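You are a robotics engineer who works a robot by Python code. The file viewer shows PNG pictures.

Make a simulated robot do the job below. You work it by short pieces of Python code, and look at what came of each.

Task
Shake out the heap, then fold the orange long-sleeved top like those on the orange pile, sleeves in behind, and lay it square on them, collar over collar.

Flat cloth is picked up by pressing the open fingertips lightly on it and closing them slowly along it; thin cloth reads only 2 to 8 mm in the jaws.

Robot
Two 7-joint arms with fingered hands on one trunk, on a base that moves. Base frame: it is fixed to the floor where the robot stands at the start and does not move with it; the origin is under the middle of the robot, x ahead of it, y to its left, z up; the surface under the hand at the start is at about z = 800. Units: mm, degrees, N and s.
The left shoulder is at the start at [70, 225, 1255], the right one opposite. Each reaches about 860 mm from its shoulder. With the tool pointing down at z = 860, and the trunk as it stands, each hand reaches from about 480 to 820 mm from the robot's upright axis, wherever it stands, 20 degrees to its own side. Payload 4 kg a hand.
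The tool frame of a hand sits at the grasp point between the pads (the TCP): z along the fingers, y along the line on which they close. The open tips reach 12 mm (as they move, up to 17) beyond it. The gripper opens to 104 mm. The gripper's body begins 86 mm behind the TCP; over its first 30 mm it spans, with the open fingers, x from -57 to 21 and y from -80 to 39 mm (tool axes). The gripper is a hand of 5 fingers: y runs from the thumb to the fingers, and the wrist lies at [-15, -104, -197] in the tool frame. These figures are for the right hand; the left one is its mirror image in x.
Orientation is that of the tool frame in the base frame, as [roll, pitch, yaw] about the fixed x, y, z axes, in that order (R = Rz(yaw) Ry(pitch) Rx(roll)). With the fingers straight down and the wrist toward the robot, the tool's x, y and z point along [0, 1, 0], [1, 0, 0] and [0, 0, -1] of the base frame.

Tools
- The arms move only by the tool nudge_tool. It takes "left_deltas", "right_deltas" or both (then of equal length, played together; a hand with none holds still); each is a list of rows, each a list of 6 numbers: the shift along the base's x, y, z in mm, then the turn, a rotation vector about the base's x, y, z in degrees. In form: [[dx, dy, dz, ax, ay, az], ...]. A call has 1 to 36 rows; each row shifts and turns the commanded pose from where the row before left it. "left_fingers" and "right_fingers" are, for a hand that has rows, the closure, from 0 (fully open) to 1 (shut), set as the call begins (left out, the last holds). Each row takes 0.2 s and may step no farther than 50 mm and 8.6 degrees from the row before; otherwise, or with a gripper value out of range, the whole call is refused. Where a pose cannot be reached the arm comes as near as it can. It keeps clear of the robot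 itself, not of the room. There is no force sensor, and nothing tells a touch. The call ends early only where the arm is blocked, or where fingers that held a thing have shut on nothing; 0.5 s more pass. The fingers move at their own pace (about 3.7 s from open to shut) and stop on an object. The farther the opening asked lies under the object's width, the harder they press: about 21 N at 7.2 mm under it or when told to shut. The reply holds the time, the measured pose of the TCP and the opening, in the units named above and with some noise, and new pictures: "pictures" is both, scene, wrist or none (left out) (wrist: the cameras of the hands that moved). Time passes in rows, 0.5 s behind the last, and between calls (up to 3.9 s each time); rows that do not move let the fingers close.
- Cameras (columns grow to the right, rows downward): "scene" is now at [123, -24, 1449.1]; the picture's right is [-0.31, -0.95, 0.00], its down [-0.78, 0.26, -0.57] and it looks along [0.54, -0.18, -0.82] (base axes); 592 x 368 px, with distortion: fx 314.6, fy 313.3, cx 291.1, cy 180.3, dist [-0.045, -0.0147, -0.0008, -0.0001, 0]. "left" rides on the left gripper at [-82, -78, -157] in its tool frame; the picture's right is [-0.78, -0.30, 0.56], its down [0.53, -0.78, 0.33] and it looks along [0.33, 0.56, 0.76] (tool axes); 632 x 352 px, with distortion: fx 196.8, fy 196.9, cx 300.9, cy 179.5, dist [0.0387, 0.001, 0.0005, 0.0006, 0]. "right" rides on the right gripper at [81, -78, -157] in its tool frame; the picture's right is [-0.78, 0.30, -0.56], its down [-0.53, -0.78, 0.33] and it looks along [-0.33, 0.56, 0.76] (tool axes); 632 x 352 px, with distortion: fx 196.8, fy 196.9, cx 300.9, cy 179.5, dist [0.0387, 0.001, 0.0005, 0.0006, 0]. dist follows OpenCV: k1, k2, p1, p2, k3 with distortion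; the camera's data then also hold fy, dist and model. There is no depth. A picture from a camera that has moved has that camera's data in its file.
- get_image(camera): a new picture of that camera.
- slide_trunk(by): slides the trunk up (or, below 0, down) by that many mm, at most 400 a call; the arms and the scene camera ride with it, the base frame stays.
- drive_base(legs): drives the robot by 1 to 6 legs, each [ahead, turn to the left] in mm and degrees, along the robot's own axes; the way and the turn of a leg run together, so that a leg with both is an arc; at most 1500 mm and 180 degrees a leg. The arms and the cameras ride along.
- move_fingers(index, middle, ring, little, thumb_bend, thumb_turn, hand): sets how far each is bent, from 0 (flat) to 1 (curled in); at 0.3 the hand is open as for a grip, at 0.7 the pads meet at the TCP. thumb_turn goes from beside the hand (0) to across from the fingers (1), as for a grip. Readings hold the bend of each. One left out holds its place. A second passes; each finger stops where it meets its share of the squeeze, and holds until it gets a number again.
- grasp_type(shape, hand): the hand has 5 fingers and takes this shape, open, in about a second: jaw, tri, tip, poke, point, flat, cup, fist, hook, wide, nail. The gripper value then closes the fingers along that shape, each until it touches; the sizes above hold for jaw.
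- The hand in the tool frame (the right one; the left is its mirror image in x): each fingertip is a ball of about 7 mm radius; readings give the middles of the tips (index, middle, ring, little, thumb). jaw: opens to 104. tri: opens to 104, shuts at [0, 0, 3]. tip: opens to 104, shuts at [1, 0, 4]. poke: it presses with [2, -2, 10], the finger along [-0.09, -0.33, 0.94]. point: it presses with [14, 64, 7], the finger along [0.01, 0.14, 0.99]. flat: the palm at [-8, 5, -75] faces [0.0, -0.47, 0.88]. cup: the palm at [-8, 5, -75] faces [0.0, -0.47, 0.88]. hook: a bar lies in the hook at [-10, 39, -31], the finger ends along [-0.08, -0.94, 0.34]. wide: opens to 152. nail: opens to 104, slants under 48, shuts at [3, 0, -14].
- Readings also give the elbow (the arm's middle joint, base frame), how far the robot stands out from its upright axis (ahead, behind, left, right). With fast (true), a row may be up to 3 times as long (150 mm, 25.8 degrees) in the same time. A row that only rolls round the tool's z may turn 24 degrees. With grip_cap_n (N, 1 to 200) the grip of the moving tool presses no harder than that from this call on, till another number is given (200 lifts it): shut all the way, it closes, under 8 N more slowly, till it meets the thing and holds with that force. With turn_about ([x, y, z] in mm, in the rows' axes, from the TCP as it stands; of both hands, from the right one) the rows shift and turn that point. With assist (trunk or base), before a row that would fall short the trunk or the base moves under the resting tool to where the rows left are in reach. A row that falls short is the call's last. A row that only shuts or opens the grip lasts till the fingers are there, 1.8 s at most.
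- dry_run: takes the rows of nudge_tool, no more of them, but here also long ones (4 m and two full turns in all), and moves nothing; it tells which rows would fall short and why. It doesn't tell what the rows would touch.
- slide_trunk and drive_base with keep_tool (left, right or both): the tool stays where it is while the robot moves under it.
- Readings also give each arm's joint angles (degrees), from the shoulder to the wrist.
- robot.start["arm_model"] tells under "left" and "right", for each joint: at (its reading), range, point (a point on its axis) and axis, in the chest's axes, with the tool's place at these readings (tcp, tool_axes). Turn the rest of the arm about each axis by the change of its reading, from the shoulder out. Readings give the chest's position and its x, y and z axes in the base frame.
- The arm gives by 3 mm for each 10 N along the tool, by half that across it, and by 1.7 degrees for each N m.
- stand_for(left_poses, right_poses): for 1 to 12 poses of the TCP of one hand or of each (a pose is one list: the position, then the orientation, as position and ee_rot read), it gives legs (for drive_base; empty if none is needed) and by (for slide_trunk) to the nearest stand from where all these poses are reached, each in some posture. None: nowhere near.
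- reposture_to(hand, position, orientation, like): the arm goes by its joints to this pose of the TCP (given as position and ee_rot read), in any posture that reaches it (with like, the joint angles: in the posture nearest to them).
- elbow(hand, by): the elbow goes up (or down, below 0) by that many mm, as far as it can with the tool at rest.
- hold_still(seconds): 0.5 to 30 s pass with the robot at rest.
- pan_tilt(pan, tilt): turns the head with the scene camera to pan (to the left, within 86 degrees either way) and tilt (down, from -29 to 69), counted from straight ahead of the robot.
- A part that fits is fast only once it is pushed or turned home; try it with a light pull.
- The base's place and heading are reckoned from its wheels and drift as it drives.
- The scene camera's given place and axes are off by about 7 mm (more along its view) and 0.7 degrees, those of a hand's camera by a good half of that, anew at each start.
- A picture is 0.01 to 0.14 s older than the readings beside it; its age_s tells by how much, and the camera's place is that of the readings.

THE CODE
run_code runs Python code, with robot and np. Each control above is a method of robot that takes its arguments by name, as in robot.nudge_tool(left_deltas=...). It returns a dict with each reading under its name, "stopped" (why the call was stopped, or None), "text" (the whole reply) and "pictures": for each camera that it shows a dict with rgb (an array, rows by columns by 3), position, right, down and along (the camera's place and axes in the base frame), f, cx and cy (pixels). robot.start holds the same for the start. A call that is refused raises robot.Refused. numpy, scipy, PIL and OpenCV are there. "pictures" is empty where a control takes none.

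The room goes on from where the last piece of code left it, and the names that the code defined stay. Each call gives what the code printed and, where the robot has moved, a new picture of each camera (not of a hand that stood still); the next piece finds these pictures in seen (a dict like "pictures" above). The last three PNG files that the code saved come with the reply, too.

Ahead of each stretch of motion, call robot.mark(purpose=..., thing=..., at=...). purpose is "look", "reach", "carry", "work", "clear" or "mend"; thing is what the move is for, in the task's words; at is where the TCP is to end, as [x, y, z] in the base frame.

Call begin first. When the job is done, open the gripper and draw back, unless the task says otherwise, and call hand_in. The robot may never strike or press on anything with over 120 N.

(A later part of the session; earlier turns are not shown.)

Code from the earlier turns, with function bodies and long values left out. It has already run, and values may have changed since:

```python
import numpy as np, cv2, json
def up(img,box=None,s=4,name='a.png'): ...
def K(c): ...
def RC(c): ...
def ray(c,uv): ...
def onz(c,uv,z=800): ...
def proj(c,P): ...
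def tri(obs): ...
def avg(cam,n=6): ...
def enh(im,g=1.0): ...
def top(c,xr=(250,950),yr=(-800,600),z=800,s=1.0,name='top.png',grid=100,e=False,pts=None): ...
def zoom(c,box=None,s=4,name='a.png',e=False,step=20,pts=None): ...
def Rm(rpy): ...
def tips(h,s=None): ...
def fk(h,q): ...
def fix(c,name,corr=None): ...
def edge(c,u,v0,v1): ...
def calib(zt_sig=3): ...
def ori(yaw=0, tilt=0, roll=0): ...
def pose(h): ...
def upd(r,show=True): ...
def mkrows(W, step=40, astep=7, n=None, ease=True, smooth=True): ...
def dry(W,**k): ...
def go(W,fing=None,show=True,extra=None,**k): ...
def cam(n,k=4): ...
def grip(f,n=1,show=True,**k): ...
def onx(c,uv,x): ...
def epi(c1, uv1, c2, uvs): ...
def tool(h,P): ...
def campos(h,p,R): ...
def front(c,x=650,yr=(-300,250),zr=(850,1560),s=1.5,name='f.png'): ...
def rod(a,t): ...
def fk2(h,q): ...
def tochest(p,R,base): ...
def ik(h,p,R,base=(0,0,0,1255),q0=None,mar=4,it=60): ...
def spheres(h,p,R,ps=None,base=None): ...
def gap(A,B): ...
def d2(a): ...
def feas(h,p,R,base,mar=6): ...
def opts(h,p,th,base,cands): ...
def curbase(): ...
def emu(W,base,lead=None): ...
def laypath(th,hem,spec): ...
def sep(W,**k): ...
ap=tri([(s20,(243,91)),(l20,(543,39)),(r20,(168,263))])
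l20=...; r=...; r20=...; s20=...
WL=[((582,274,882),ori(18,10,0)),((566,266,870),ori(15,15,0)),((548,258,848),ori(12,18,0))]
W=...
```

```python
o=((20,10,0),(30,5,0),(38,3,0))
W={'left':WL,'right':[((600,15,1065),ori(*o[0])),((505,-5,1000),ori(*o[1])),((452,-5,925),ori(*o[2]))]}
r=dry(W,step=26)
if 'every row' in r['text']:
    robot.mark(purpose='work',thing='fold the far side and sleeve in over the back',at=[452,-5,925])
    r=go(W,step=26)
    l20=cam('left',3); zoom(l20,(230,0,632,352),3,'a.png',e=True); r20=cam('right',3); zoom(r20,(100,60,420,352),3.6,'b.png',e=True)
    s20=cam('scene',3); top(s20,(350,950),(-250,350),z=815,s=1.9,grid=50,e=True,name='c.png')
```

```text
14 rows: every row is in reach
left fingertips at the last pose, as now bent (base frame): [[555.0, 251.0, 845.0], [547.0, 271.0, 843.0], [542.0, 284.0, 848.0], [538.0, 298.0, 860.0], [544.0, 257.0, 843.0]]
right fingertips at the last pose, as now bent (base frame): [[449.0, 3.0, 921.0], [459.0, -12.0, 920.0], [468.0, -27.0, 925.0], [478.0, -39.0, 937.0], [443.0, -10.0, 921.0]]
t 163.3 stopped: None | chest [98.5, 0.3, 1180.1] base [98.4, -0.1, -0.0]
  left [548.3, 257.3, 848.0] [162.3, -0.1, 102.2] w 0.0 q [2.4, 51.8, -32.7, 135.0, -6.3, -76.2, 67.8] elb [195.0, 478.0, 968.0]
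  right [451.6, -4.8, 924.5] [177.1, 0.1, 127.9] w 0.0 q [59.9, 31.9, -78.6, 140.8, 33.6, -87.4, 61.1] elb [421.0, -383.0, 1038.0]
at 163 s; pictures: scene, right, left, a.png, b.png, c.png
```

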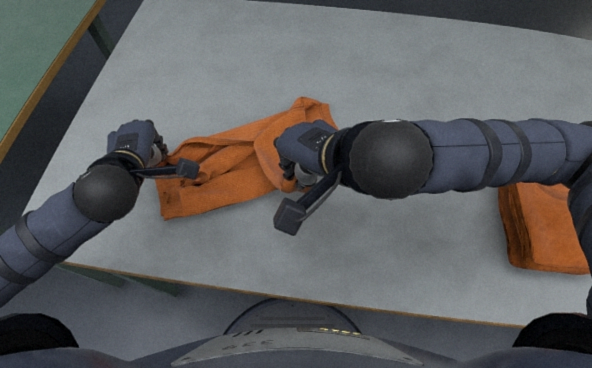

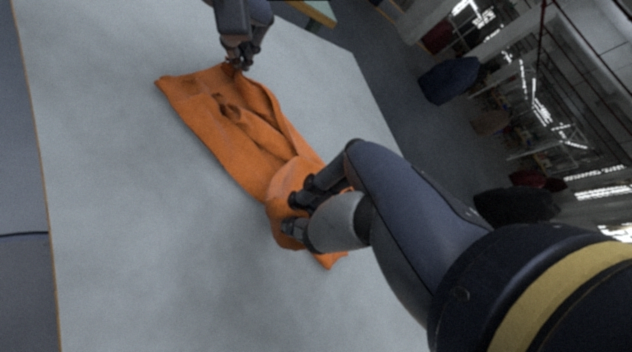

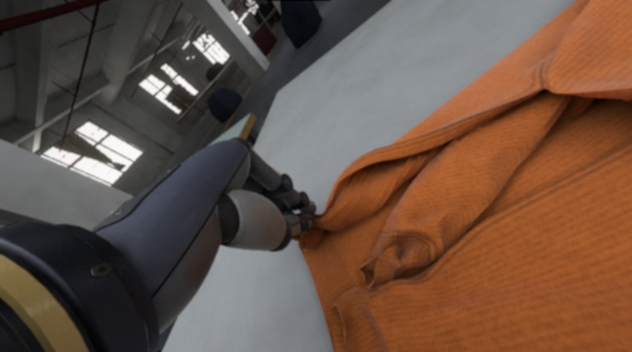

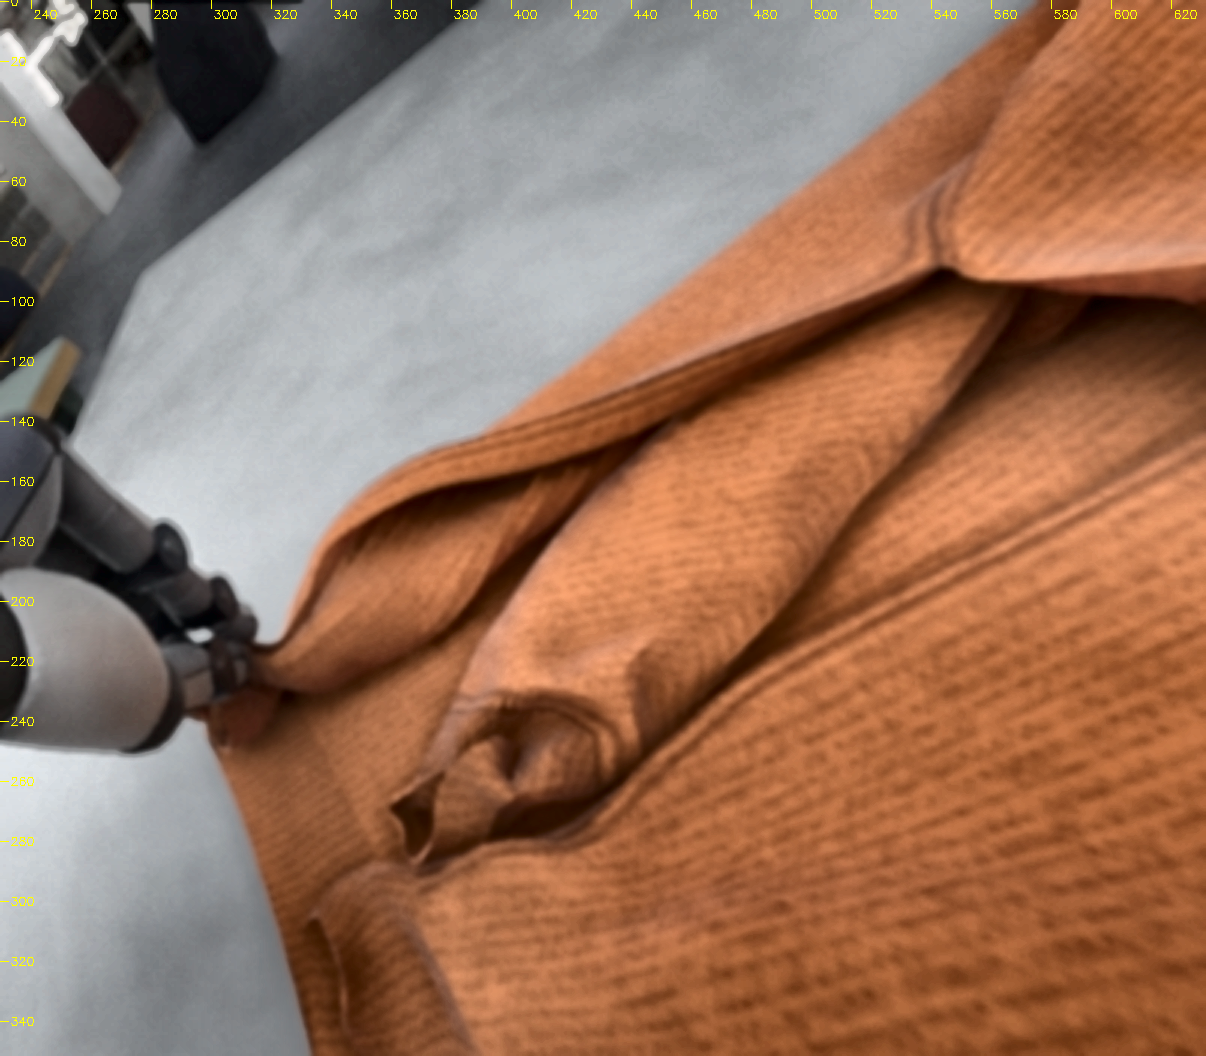

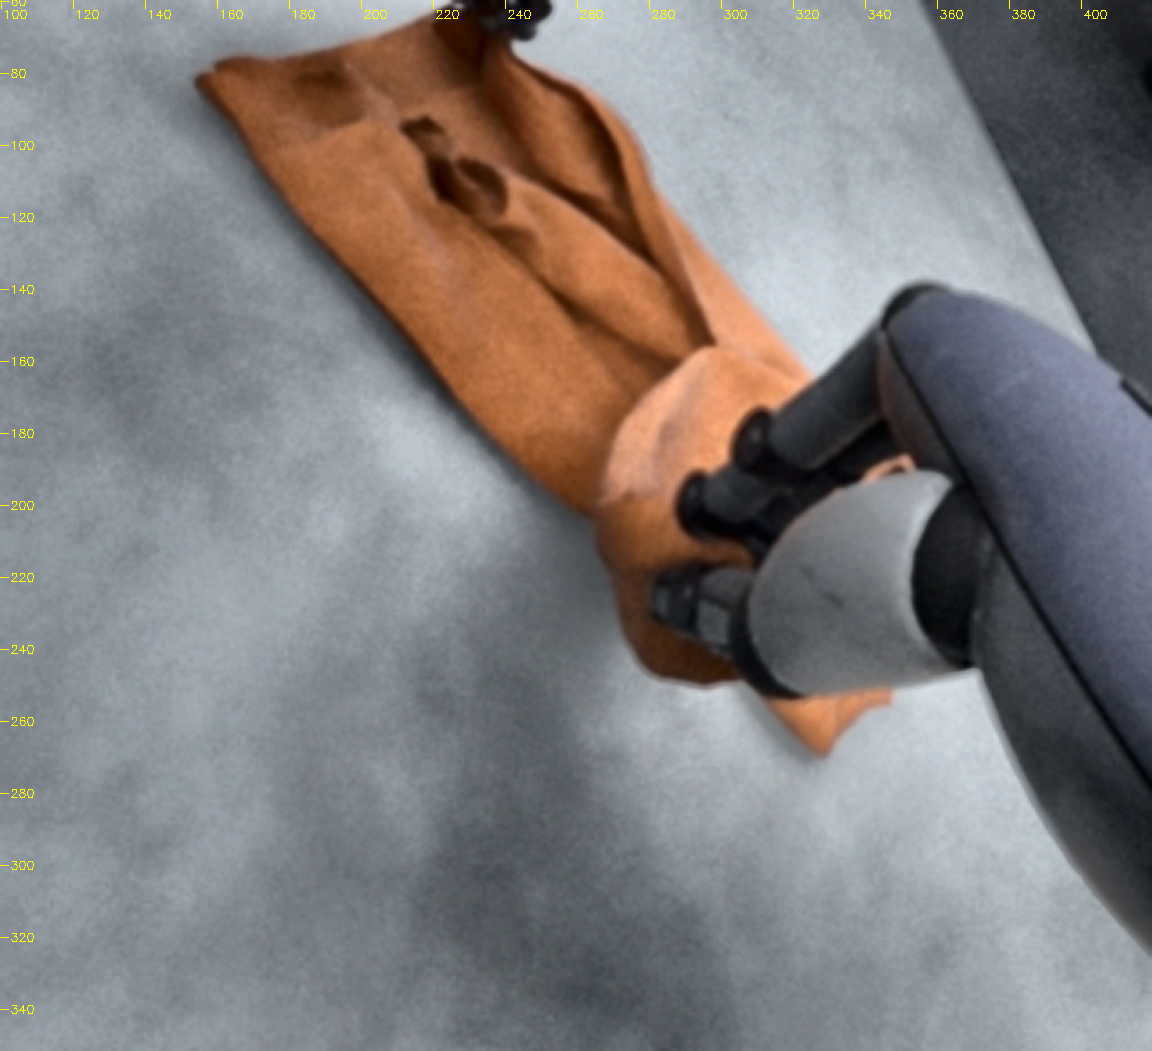

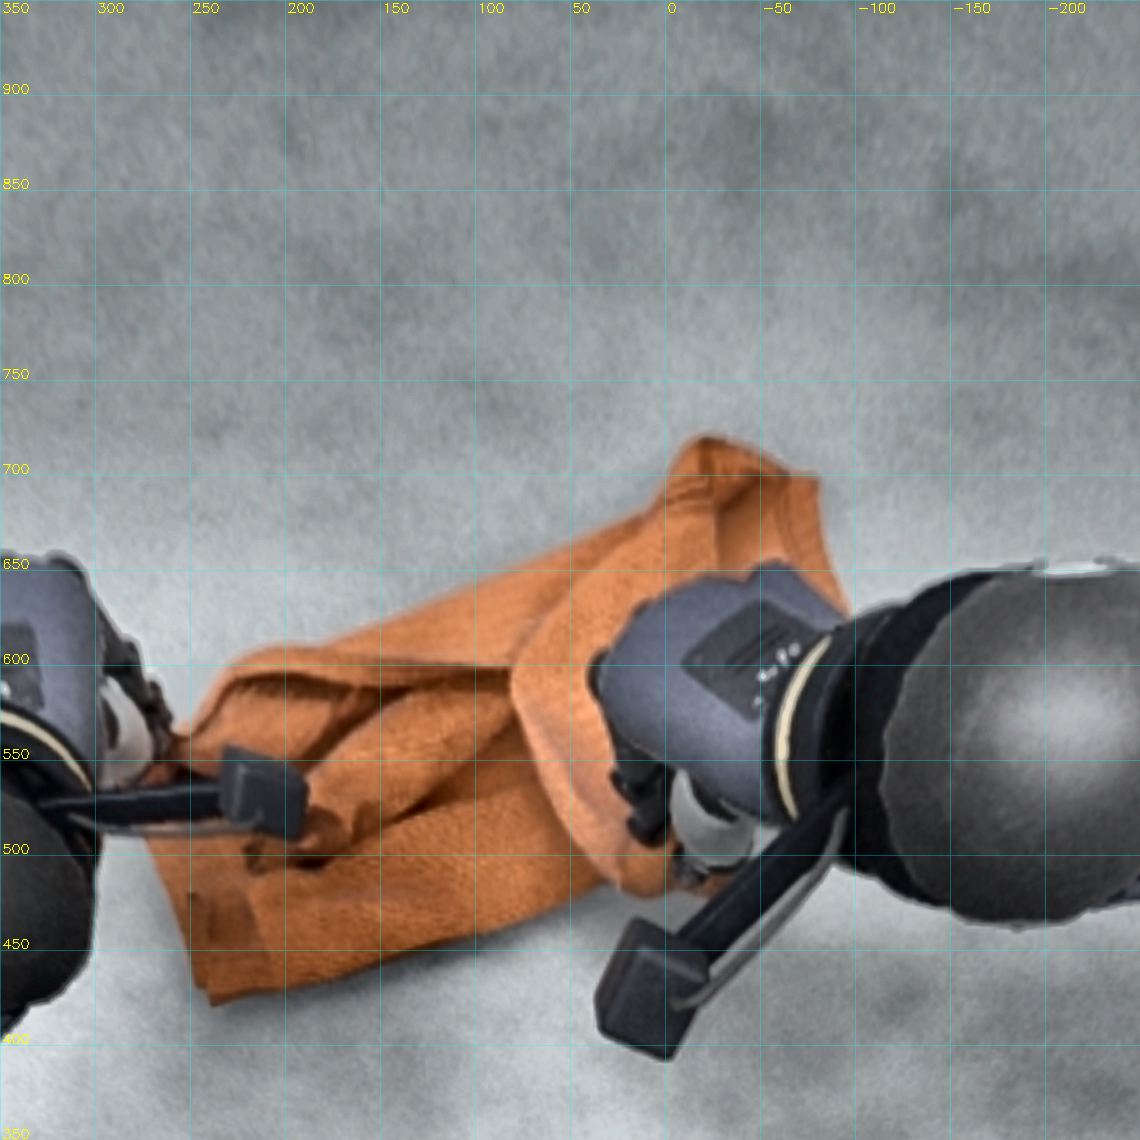

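```python
ap=tri([(s20,(254,142)),(l20,(544,89)),(r20,(299,156))]); print('armpit',ap,np.linalg.norm(ap[0]-pose('right')[0]),np.linalg.norm(ap[0]-pose('left')[0]))
print('bulge',tri([(s20,(186,139)),(l20,(365,153)),(r20,(268,90))]))
zoom(s20,(130,85,345,230),5.5,'a.png',e=True,step=10); zoom(r20,(190,30,330,170),8,'b.png',e=True,step=10)
```

```text
armpit (array([582.9,  77.4, 835.3]), [1.8, 0.8, 1.4]) 178.75449644694254 183.63676102567266
bulge (array([558.8, 188.5, 872.5]), [12.3, 8.7, 5.8])
at 163 s; pictures: a.png, b.png
```

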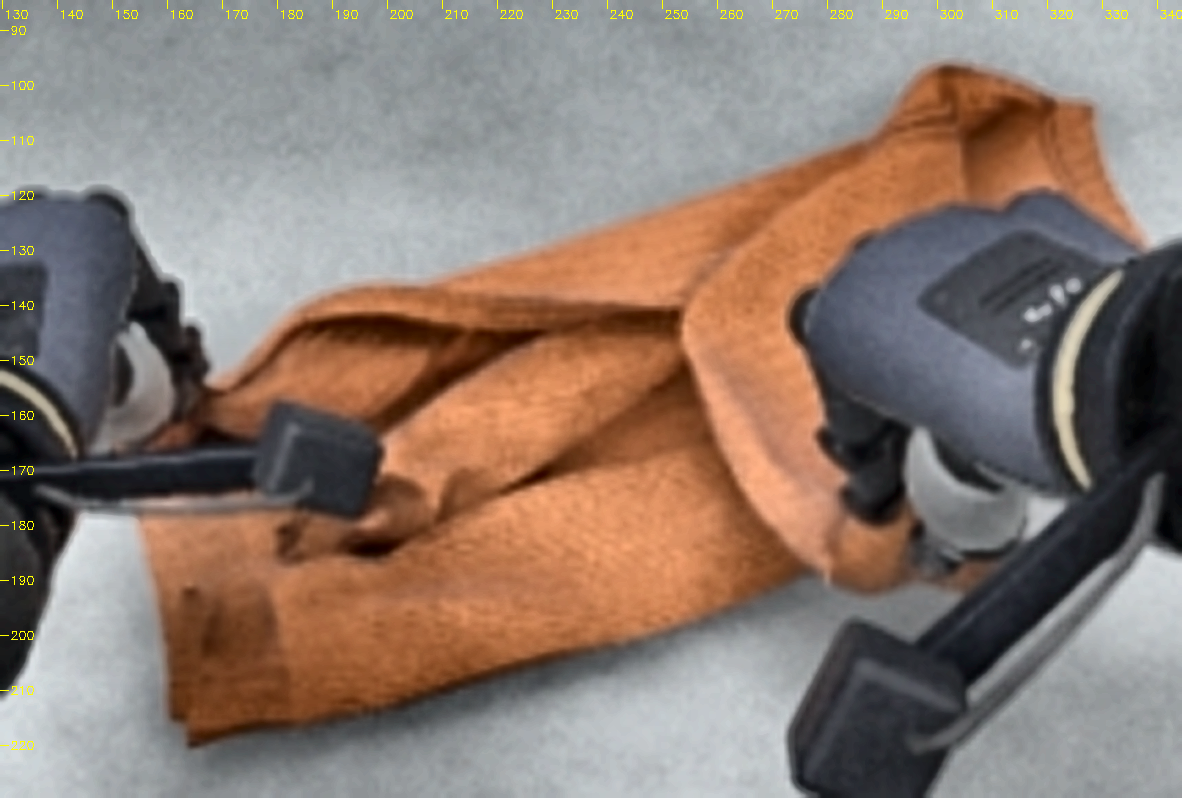

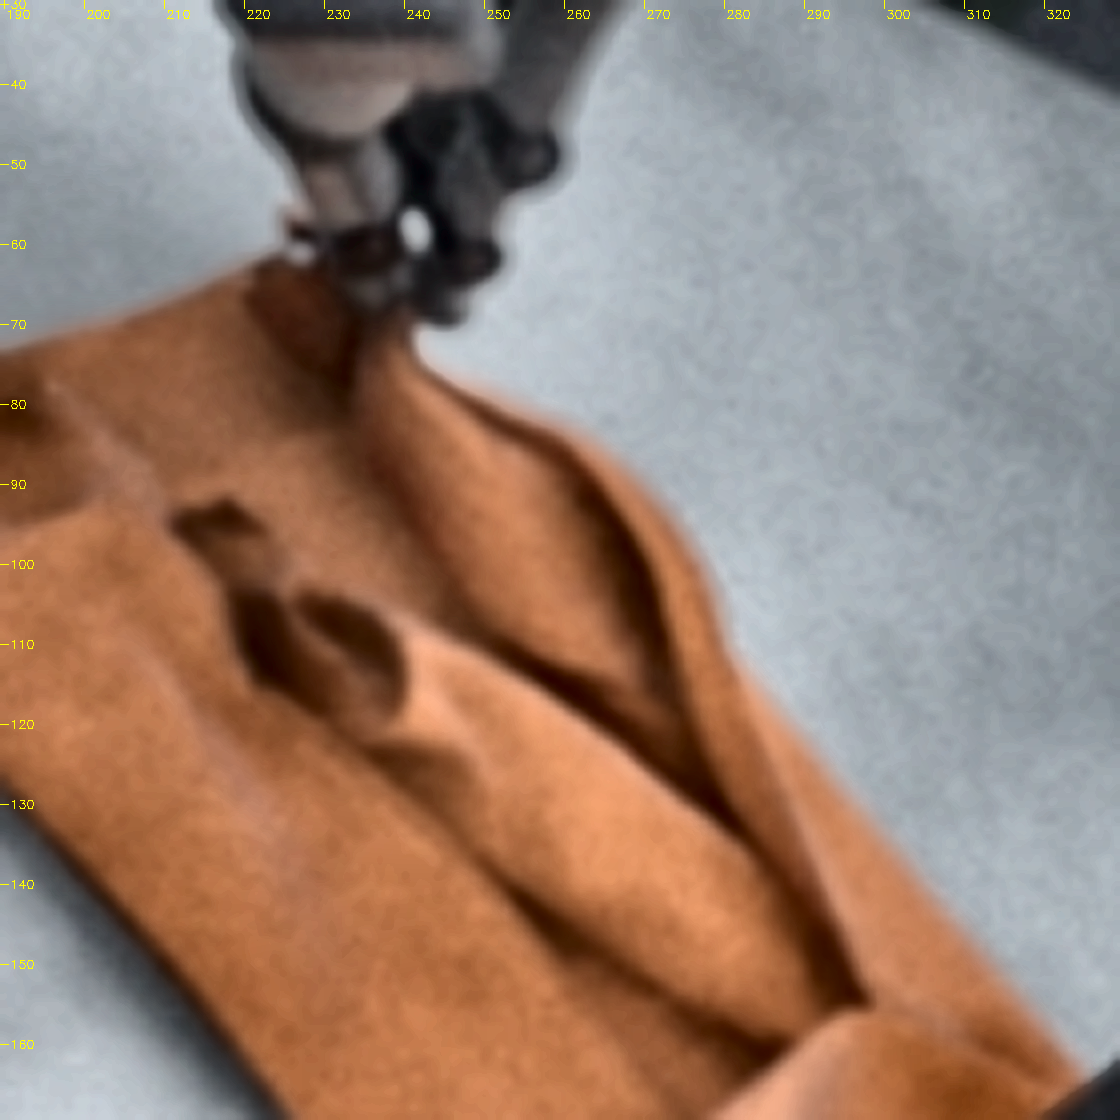

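```python
for o in [(12,30,0),(0,30,-10),(0,25,0),(-5,28,-15)]:
    W={'left':[((528,256,846),ori(o[0]*.5+6,o[1]*.5+9,o[2]*.5)),((514,254,830),ori(*o))]}
    rows=mkrows(W,step=14); t=robot.dry_run(**{h+'_deltas':v.tolist() for h,v in rows.items()})['text']
    print(o,round(gap(spheres('left',*W['left'][-1]),spheres('right',*pose('right')))),t.split('\n')[0][:200])
```

```text
(12, 30, 0) 111 every row is in reach
(0, 30, -10) 175 every row is in reach
(0, 25, 0) 141 every row is in reach
(-5, 28, -15) 195 every row is in reach
at 163 s; pictures: scene
```

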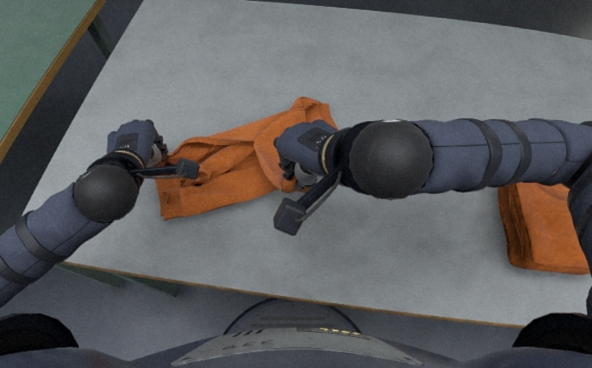

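```python
o=(14,32,0)
W={'left':[((526,256,850),ori(13,26,0)),((510,254,834),ori(*o))]}
r=dry(W,step=14)
if 'every row' in r['text']:
    r=go(W,step=14)
    l20=cam('left',3); zoom(l20,(230,0,632,352),3,'a.png',e=True); r20=cam('right',3); zoom(r20,(150,30,330,190),6.5,'b.png',e=True)
    s20=cam('scene',3); top(s20,(350,950),(-250,350),z=815,s=1.9,grid=50,e=True,name='c.png')
```

```text
5 rows: every row is in reach
left fingertips at the last pose, as now bent (base frame): [[517.0, 248.0, 832.0], [510.0, 268.0, 830.0], [503.0, 280.0, 833.0], [496.0, 294.0, 845.0], [507.0, 254.0, 828.0]]
t 164.7 stopped: None | chest [98.5, 0.2, 1179.6] base [98.4, -0.1, -0.0]
  left [509.5, 254.9, 833.8] [147.6, -0.3, 104.0] w 0.0 q [-13.2, 50.5, -37.4, 135.8, -40.9, -70.9, 82.3] elb [134.0, 472.0, 963.0]
  right [451.9, -4.8, 924.9] [177.0, 0.1, 127.9] w 0.0 q [60.0, 31.9, -78.4, 140.8, 33.8, -87.5, 61.1] elb [422.0, -383.0, 1038.0]
at 165 s; pictures: scene, left, a.png, b.png, c.png
```

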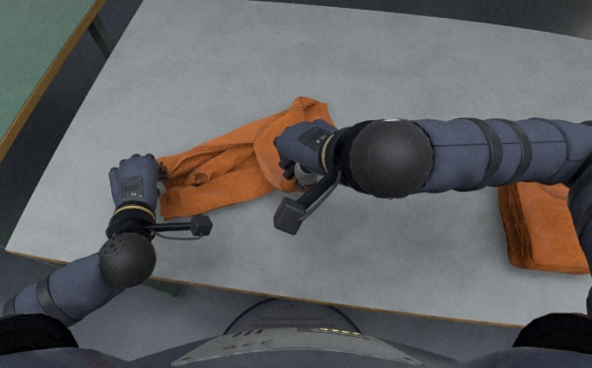

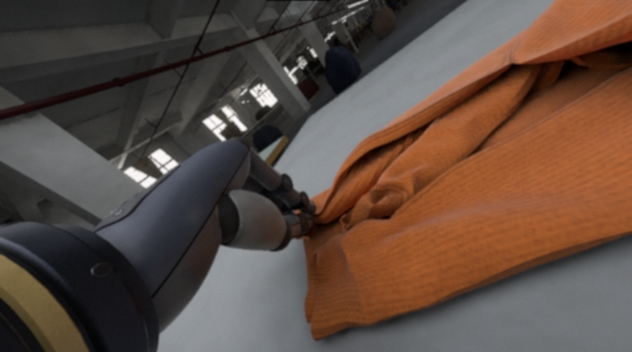

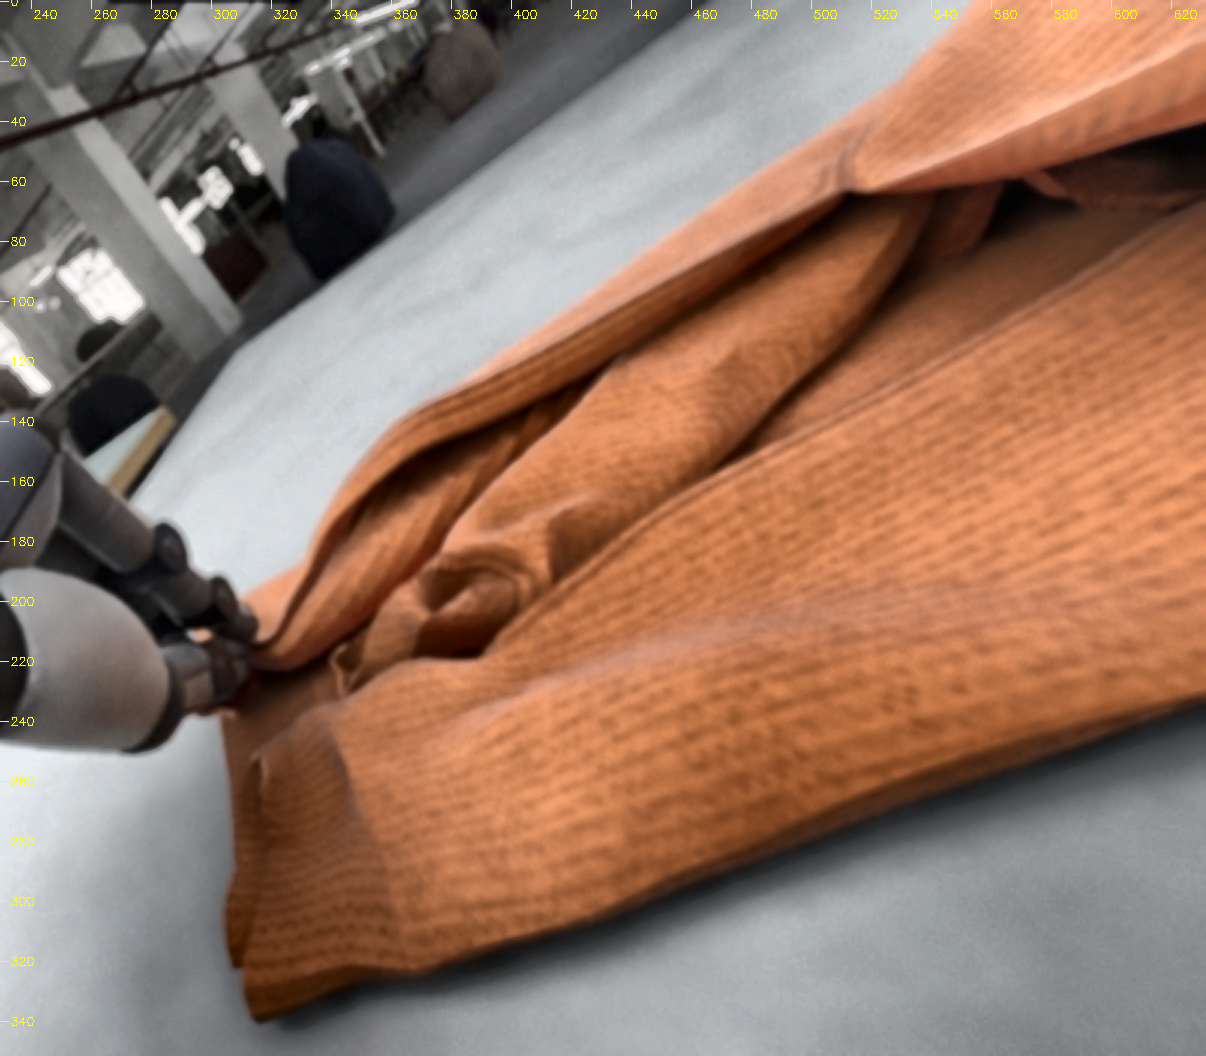

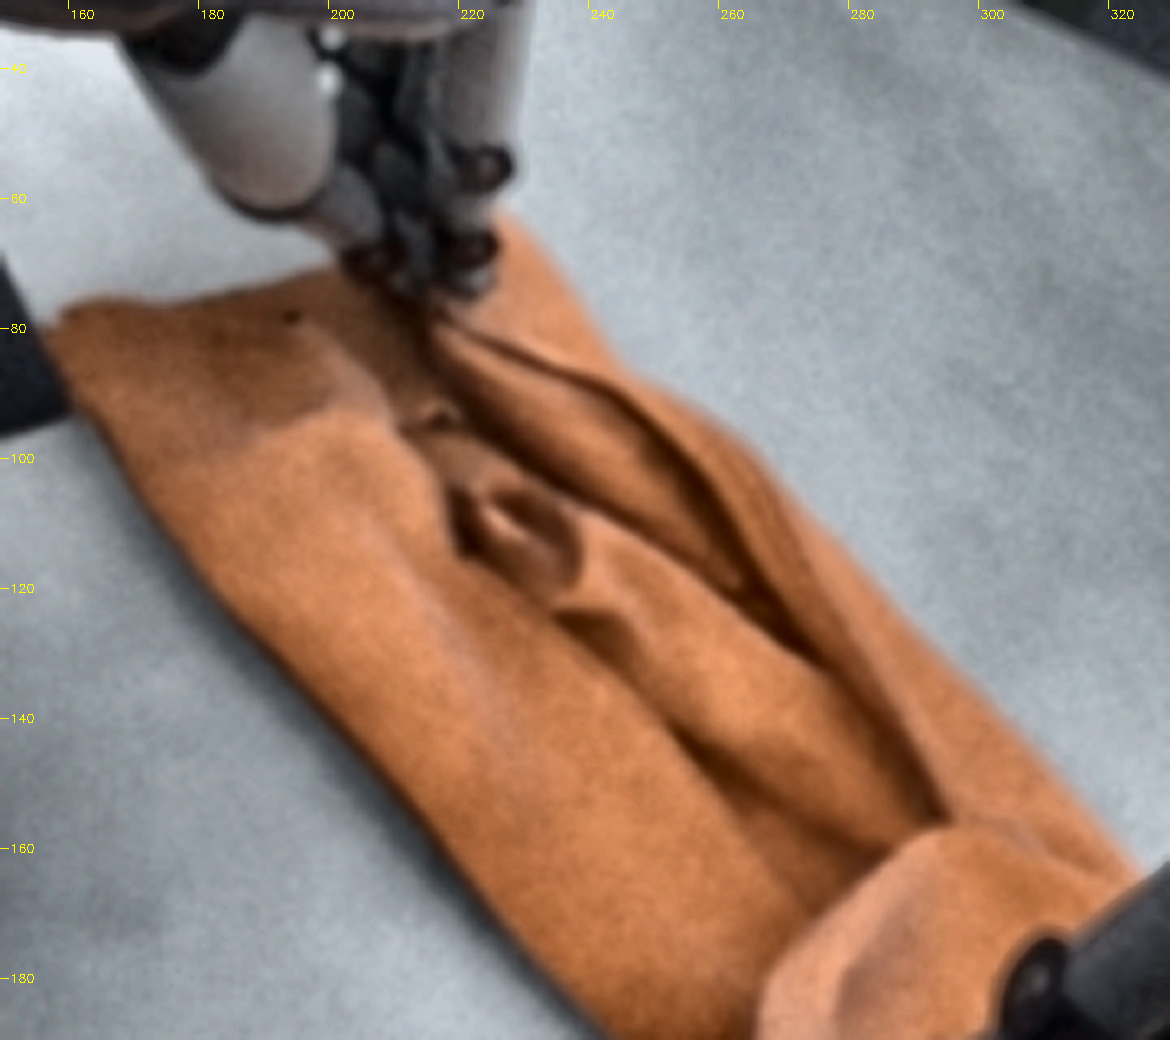

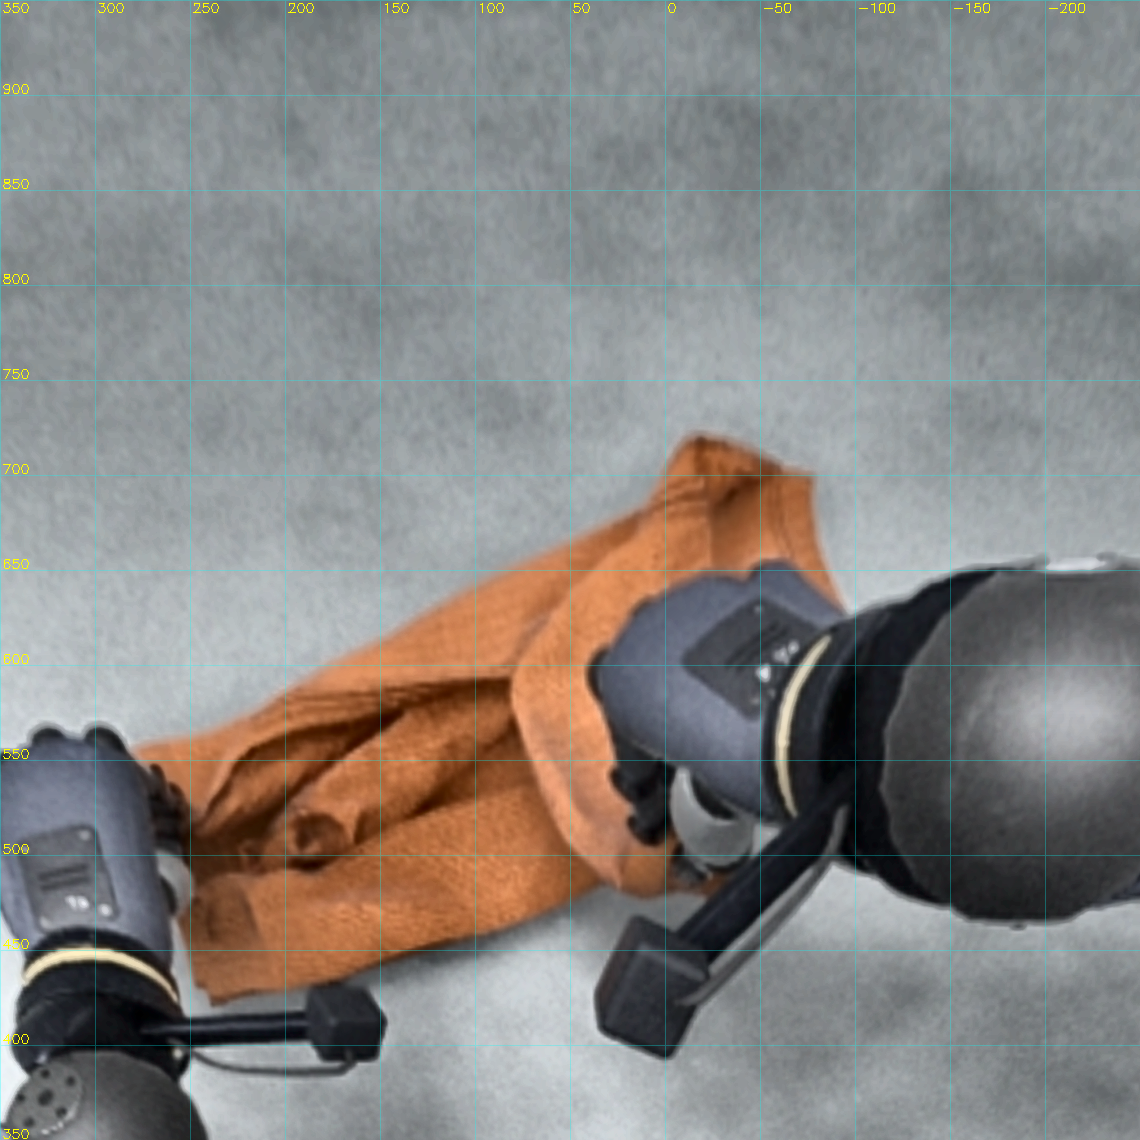

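```python
W={'left':[((508,258,858),ori(12,28,0)),((525,310,905),ori(-15,15,-5)),((560,370,930),ori(-45,10,-5))]}
r=dry(W,step=30)
if 'every row' in r['text']:
    robot.mark(purpose='clear',thing='hem edge of the far flap',at=[560,370,930])
    grip({'left':0.72},show=False)
    r=go(W,{'left':0.55},step=30)
    l21=cam('left',3); zoom(l21,(280,100,632,352),3.4,'a.png',e=True); r21=cam('right',3); zoom(r21,(150,30,330,190),6.5,'b.png',e=True)
    s21=cam('scene',3); top(s21,(350,950),(-250,350),z=815,s=1.9,grid=50,e=True,name='c.png')
```

```text
12 rows: every row is in reach
left fingertips at the last pose, as now bent (base frame): [[557.0, 361.0, 927.0], [570.0, 377.0, 924.0], [579.0, 389.0, 927.0], [591.0, 399.0, 938.0], [557.0, 373.0, 926.0]]
t 168.8 stopped: None | chest [98.3, 0.4, 1179.5] base [98.4, -0.1, -0.0]
  left [560.3, 369.5, 930.4] [170.0, 5.1, 44.1] w 45.5 q [-24.3, 113.6, -8.6, 105.4, -6.9, 28.6, 94.8] elb [240.0, 529.0, 1289.0]
  right [451.6, -4.7, 924.9] [177.0, 0.1, 127.9] w 0.0 q [60.0, 31.9, -78.5, 140.8, 33.8, -87.5, 61.1] elb [422.0, -383.0, 1038.0]
at 169 s; pictures: scene, left, a.png, b.png, c.png
```

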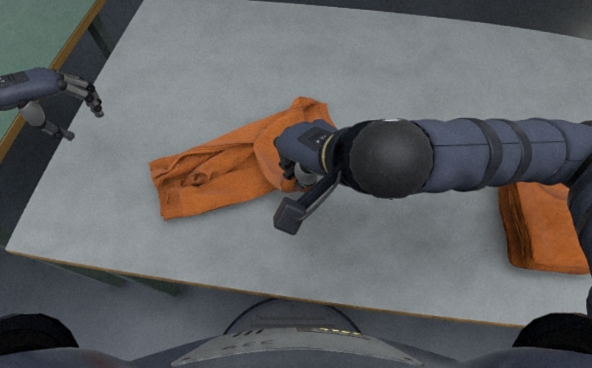

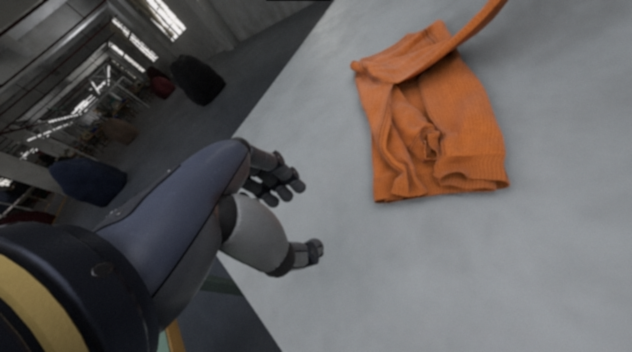

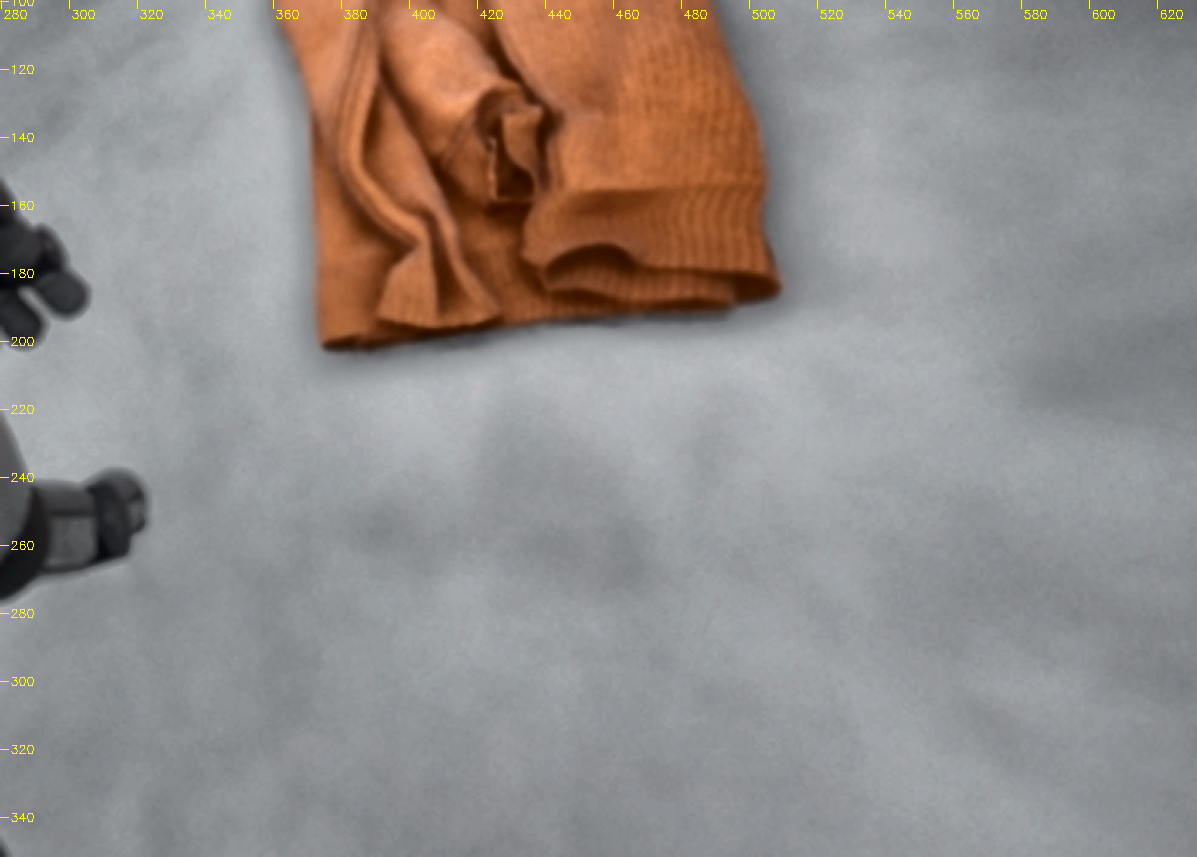

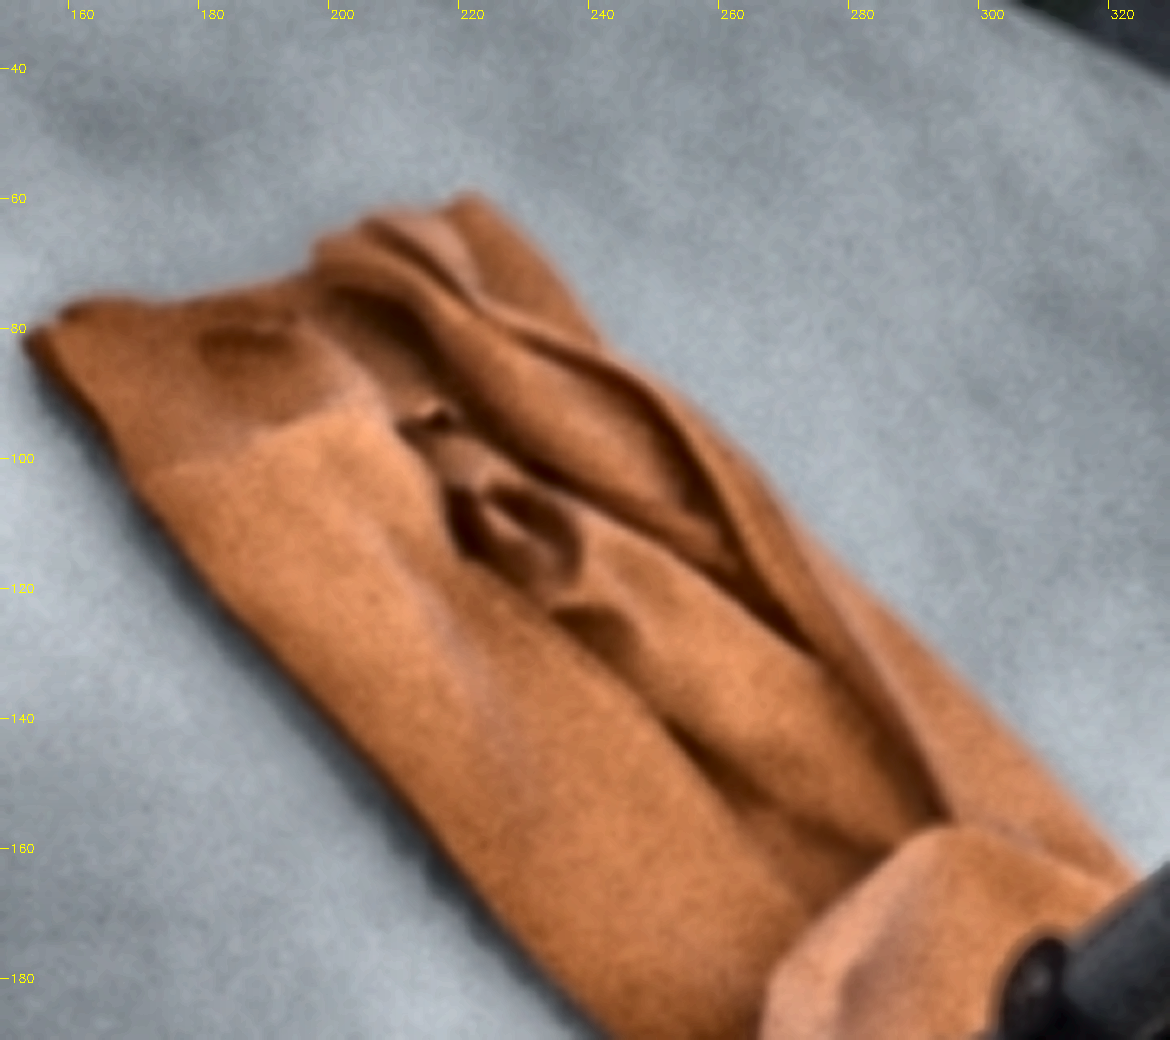

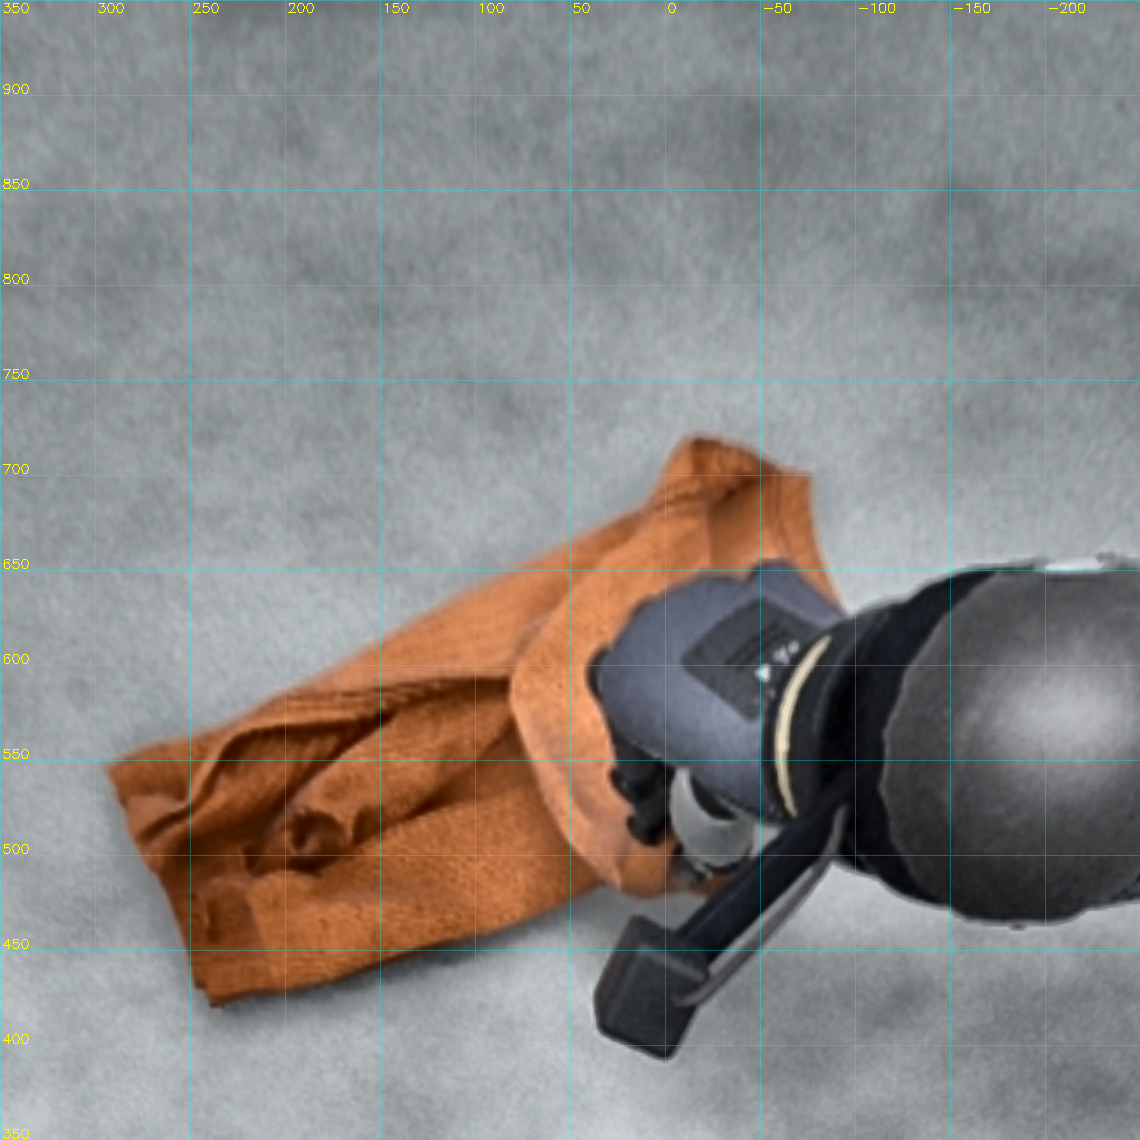

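```python
W={'right':[((495,65,960),ori(58,3,0)),((540,160,925),ori(80,0,0)),((556,218,860),ori(92,-5,0))]}
print(gap(spheres('left',*pose('left')),spheres('right',*W['right'][-1])))
r=dry(W,step=26)
if 'every row' in r['text']:
    robot.mark(purpose='work',thing='lay the far sleeve down along the back',at=[556,225,840])
    r=go(W,step=26)
    l21=cam('left',3); zoom(l21,(300,0,560,220),5,'a.png',e=True); r21=cam('right',3); zoom(r21,(200,130,460,352),5,'b.png',e=True)
    s21=cam('scene',3); top(s21,(350,950),(-250,350),z=815,s=1.9,grid=50,e=True,name='c.png')
```

```text
63.587430539328864
13 rows: every row is in reach
right fingertips at the last pose, as now bent (base frame): [[548.0, 220.0, 856.0], [566.0, 220.0, 855.0], [584.0, 219.0, 860.0], [598.0, 221.0, 872.0], [555.0, 207.0, 857.0]]
t 171.9 stopped: None | chest [98.5, 0.4, 1179.9] base [98.4, -0.1, -0.0]
  left [560.2, 369.2, 930.0] [170.0, 5.1, 44.2] w 45.5 q [-24.3, 113.5, -8.7, 105.5, -6.9, 28.4, 94.8] elb [240.0, 529.0, 1289.0]
  right [556.1, 217.8, 859.7] [-175.0, 0.3, -178.1] w 0.0 q [70.7, -7.3, -85.1, 68.6, 79.5, -59.1, -19.7] elb [475.0, -163.0, 1074.0]
at 172 s; pictures: scene, right, a.png, b.png, c.png
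```

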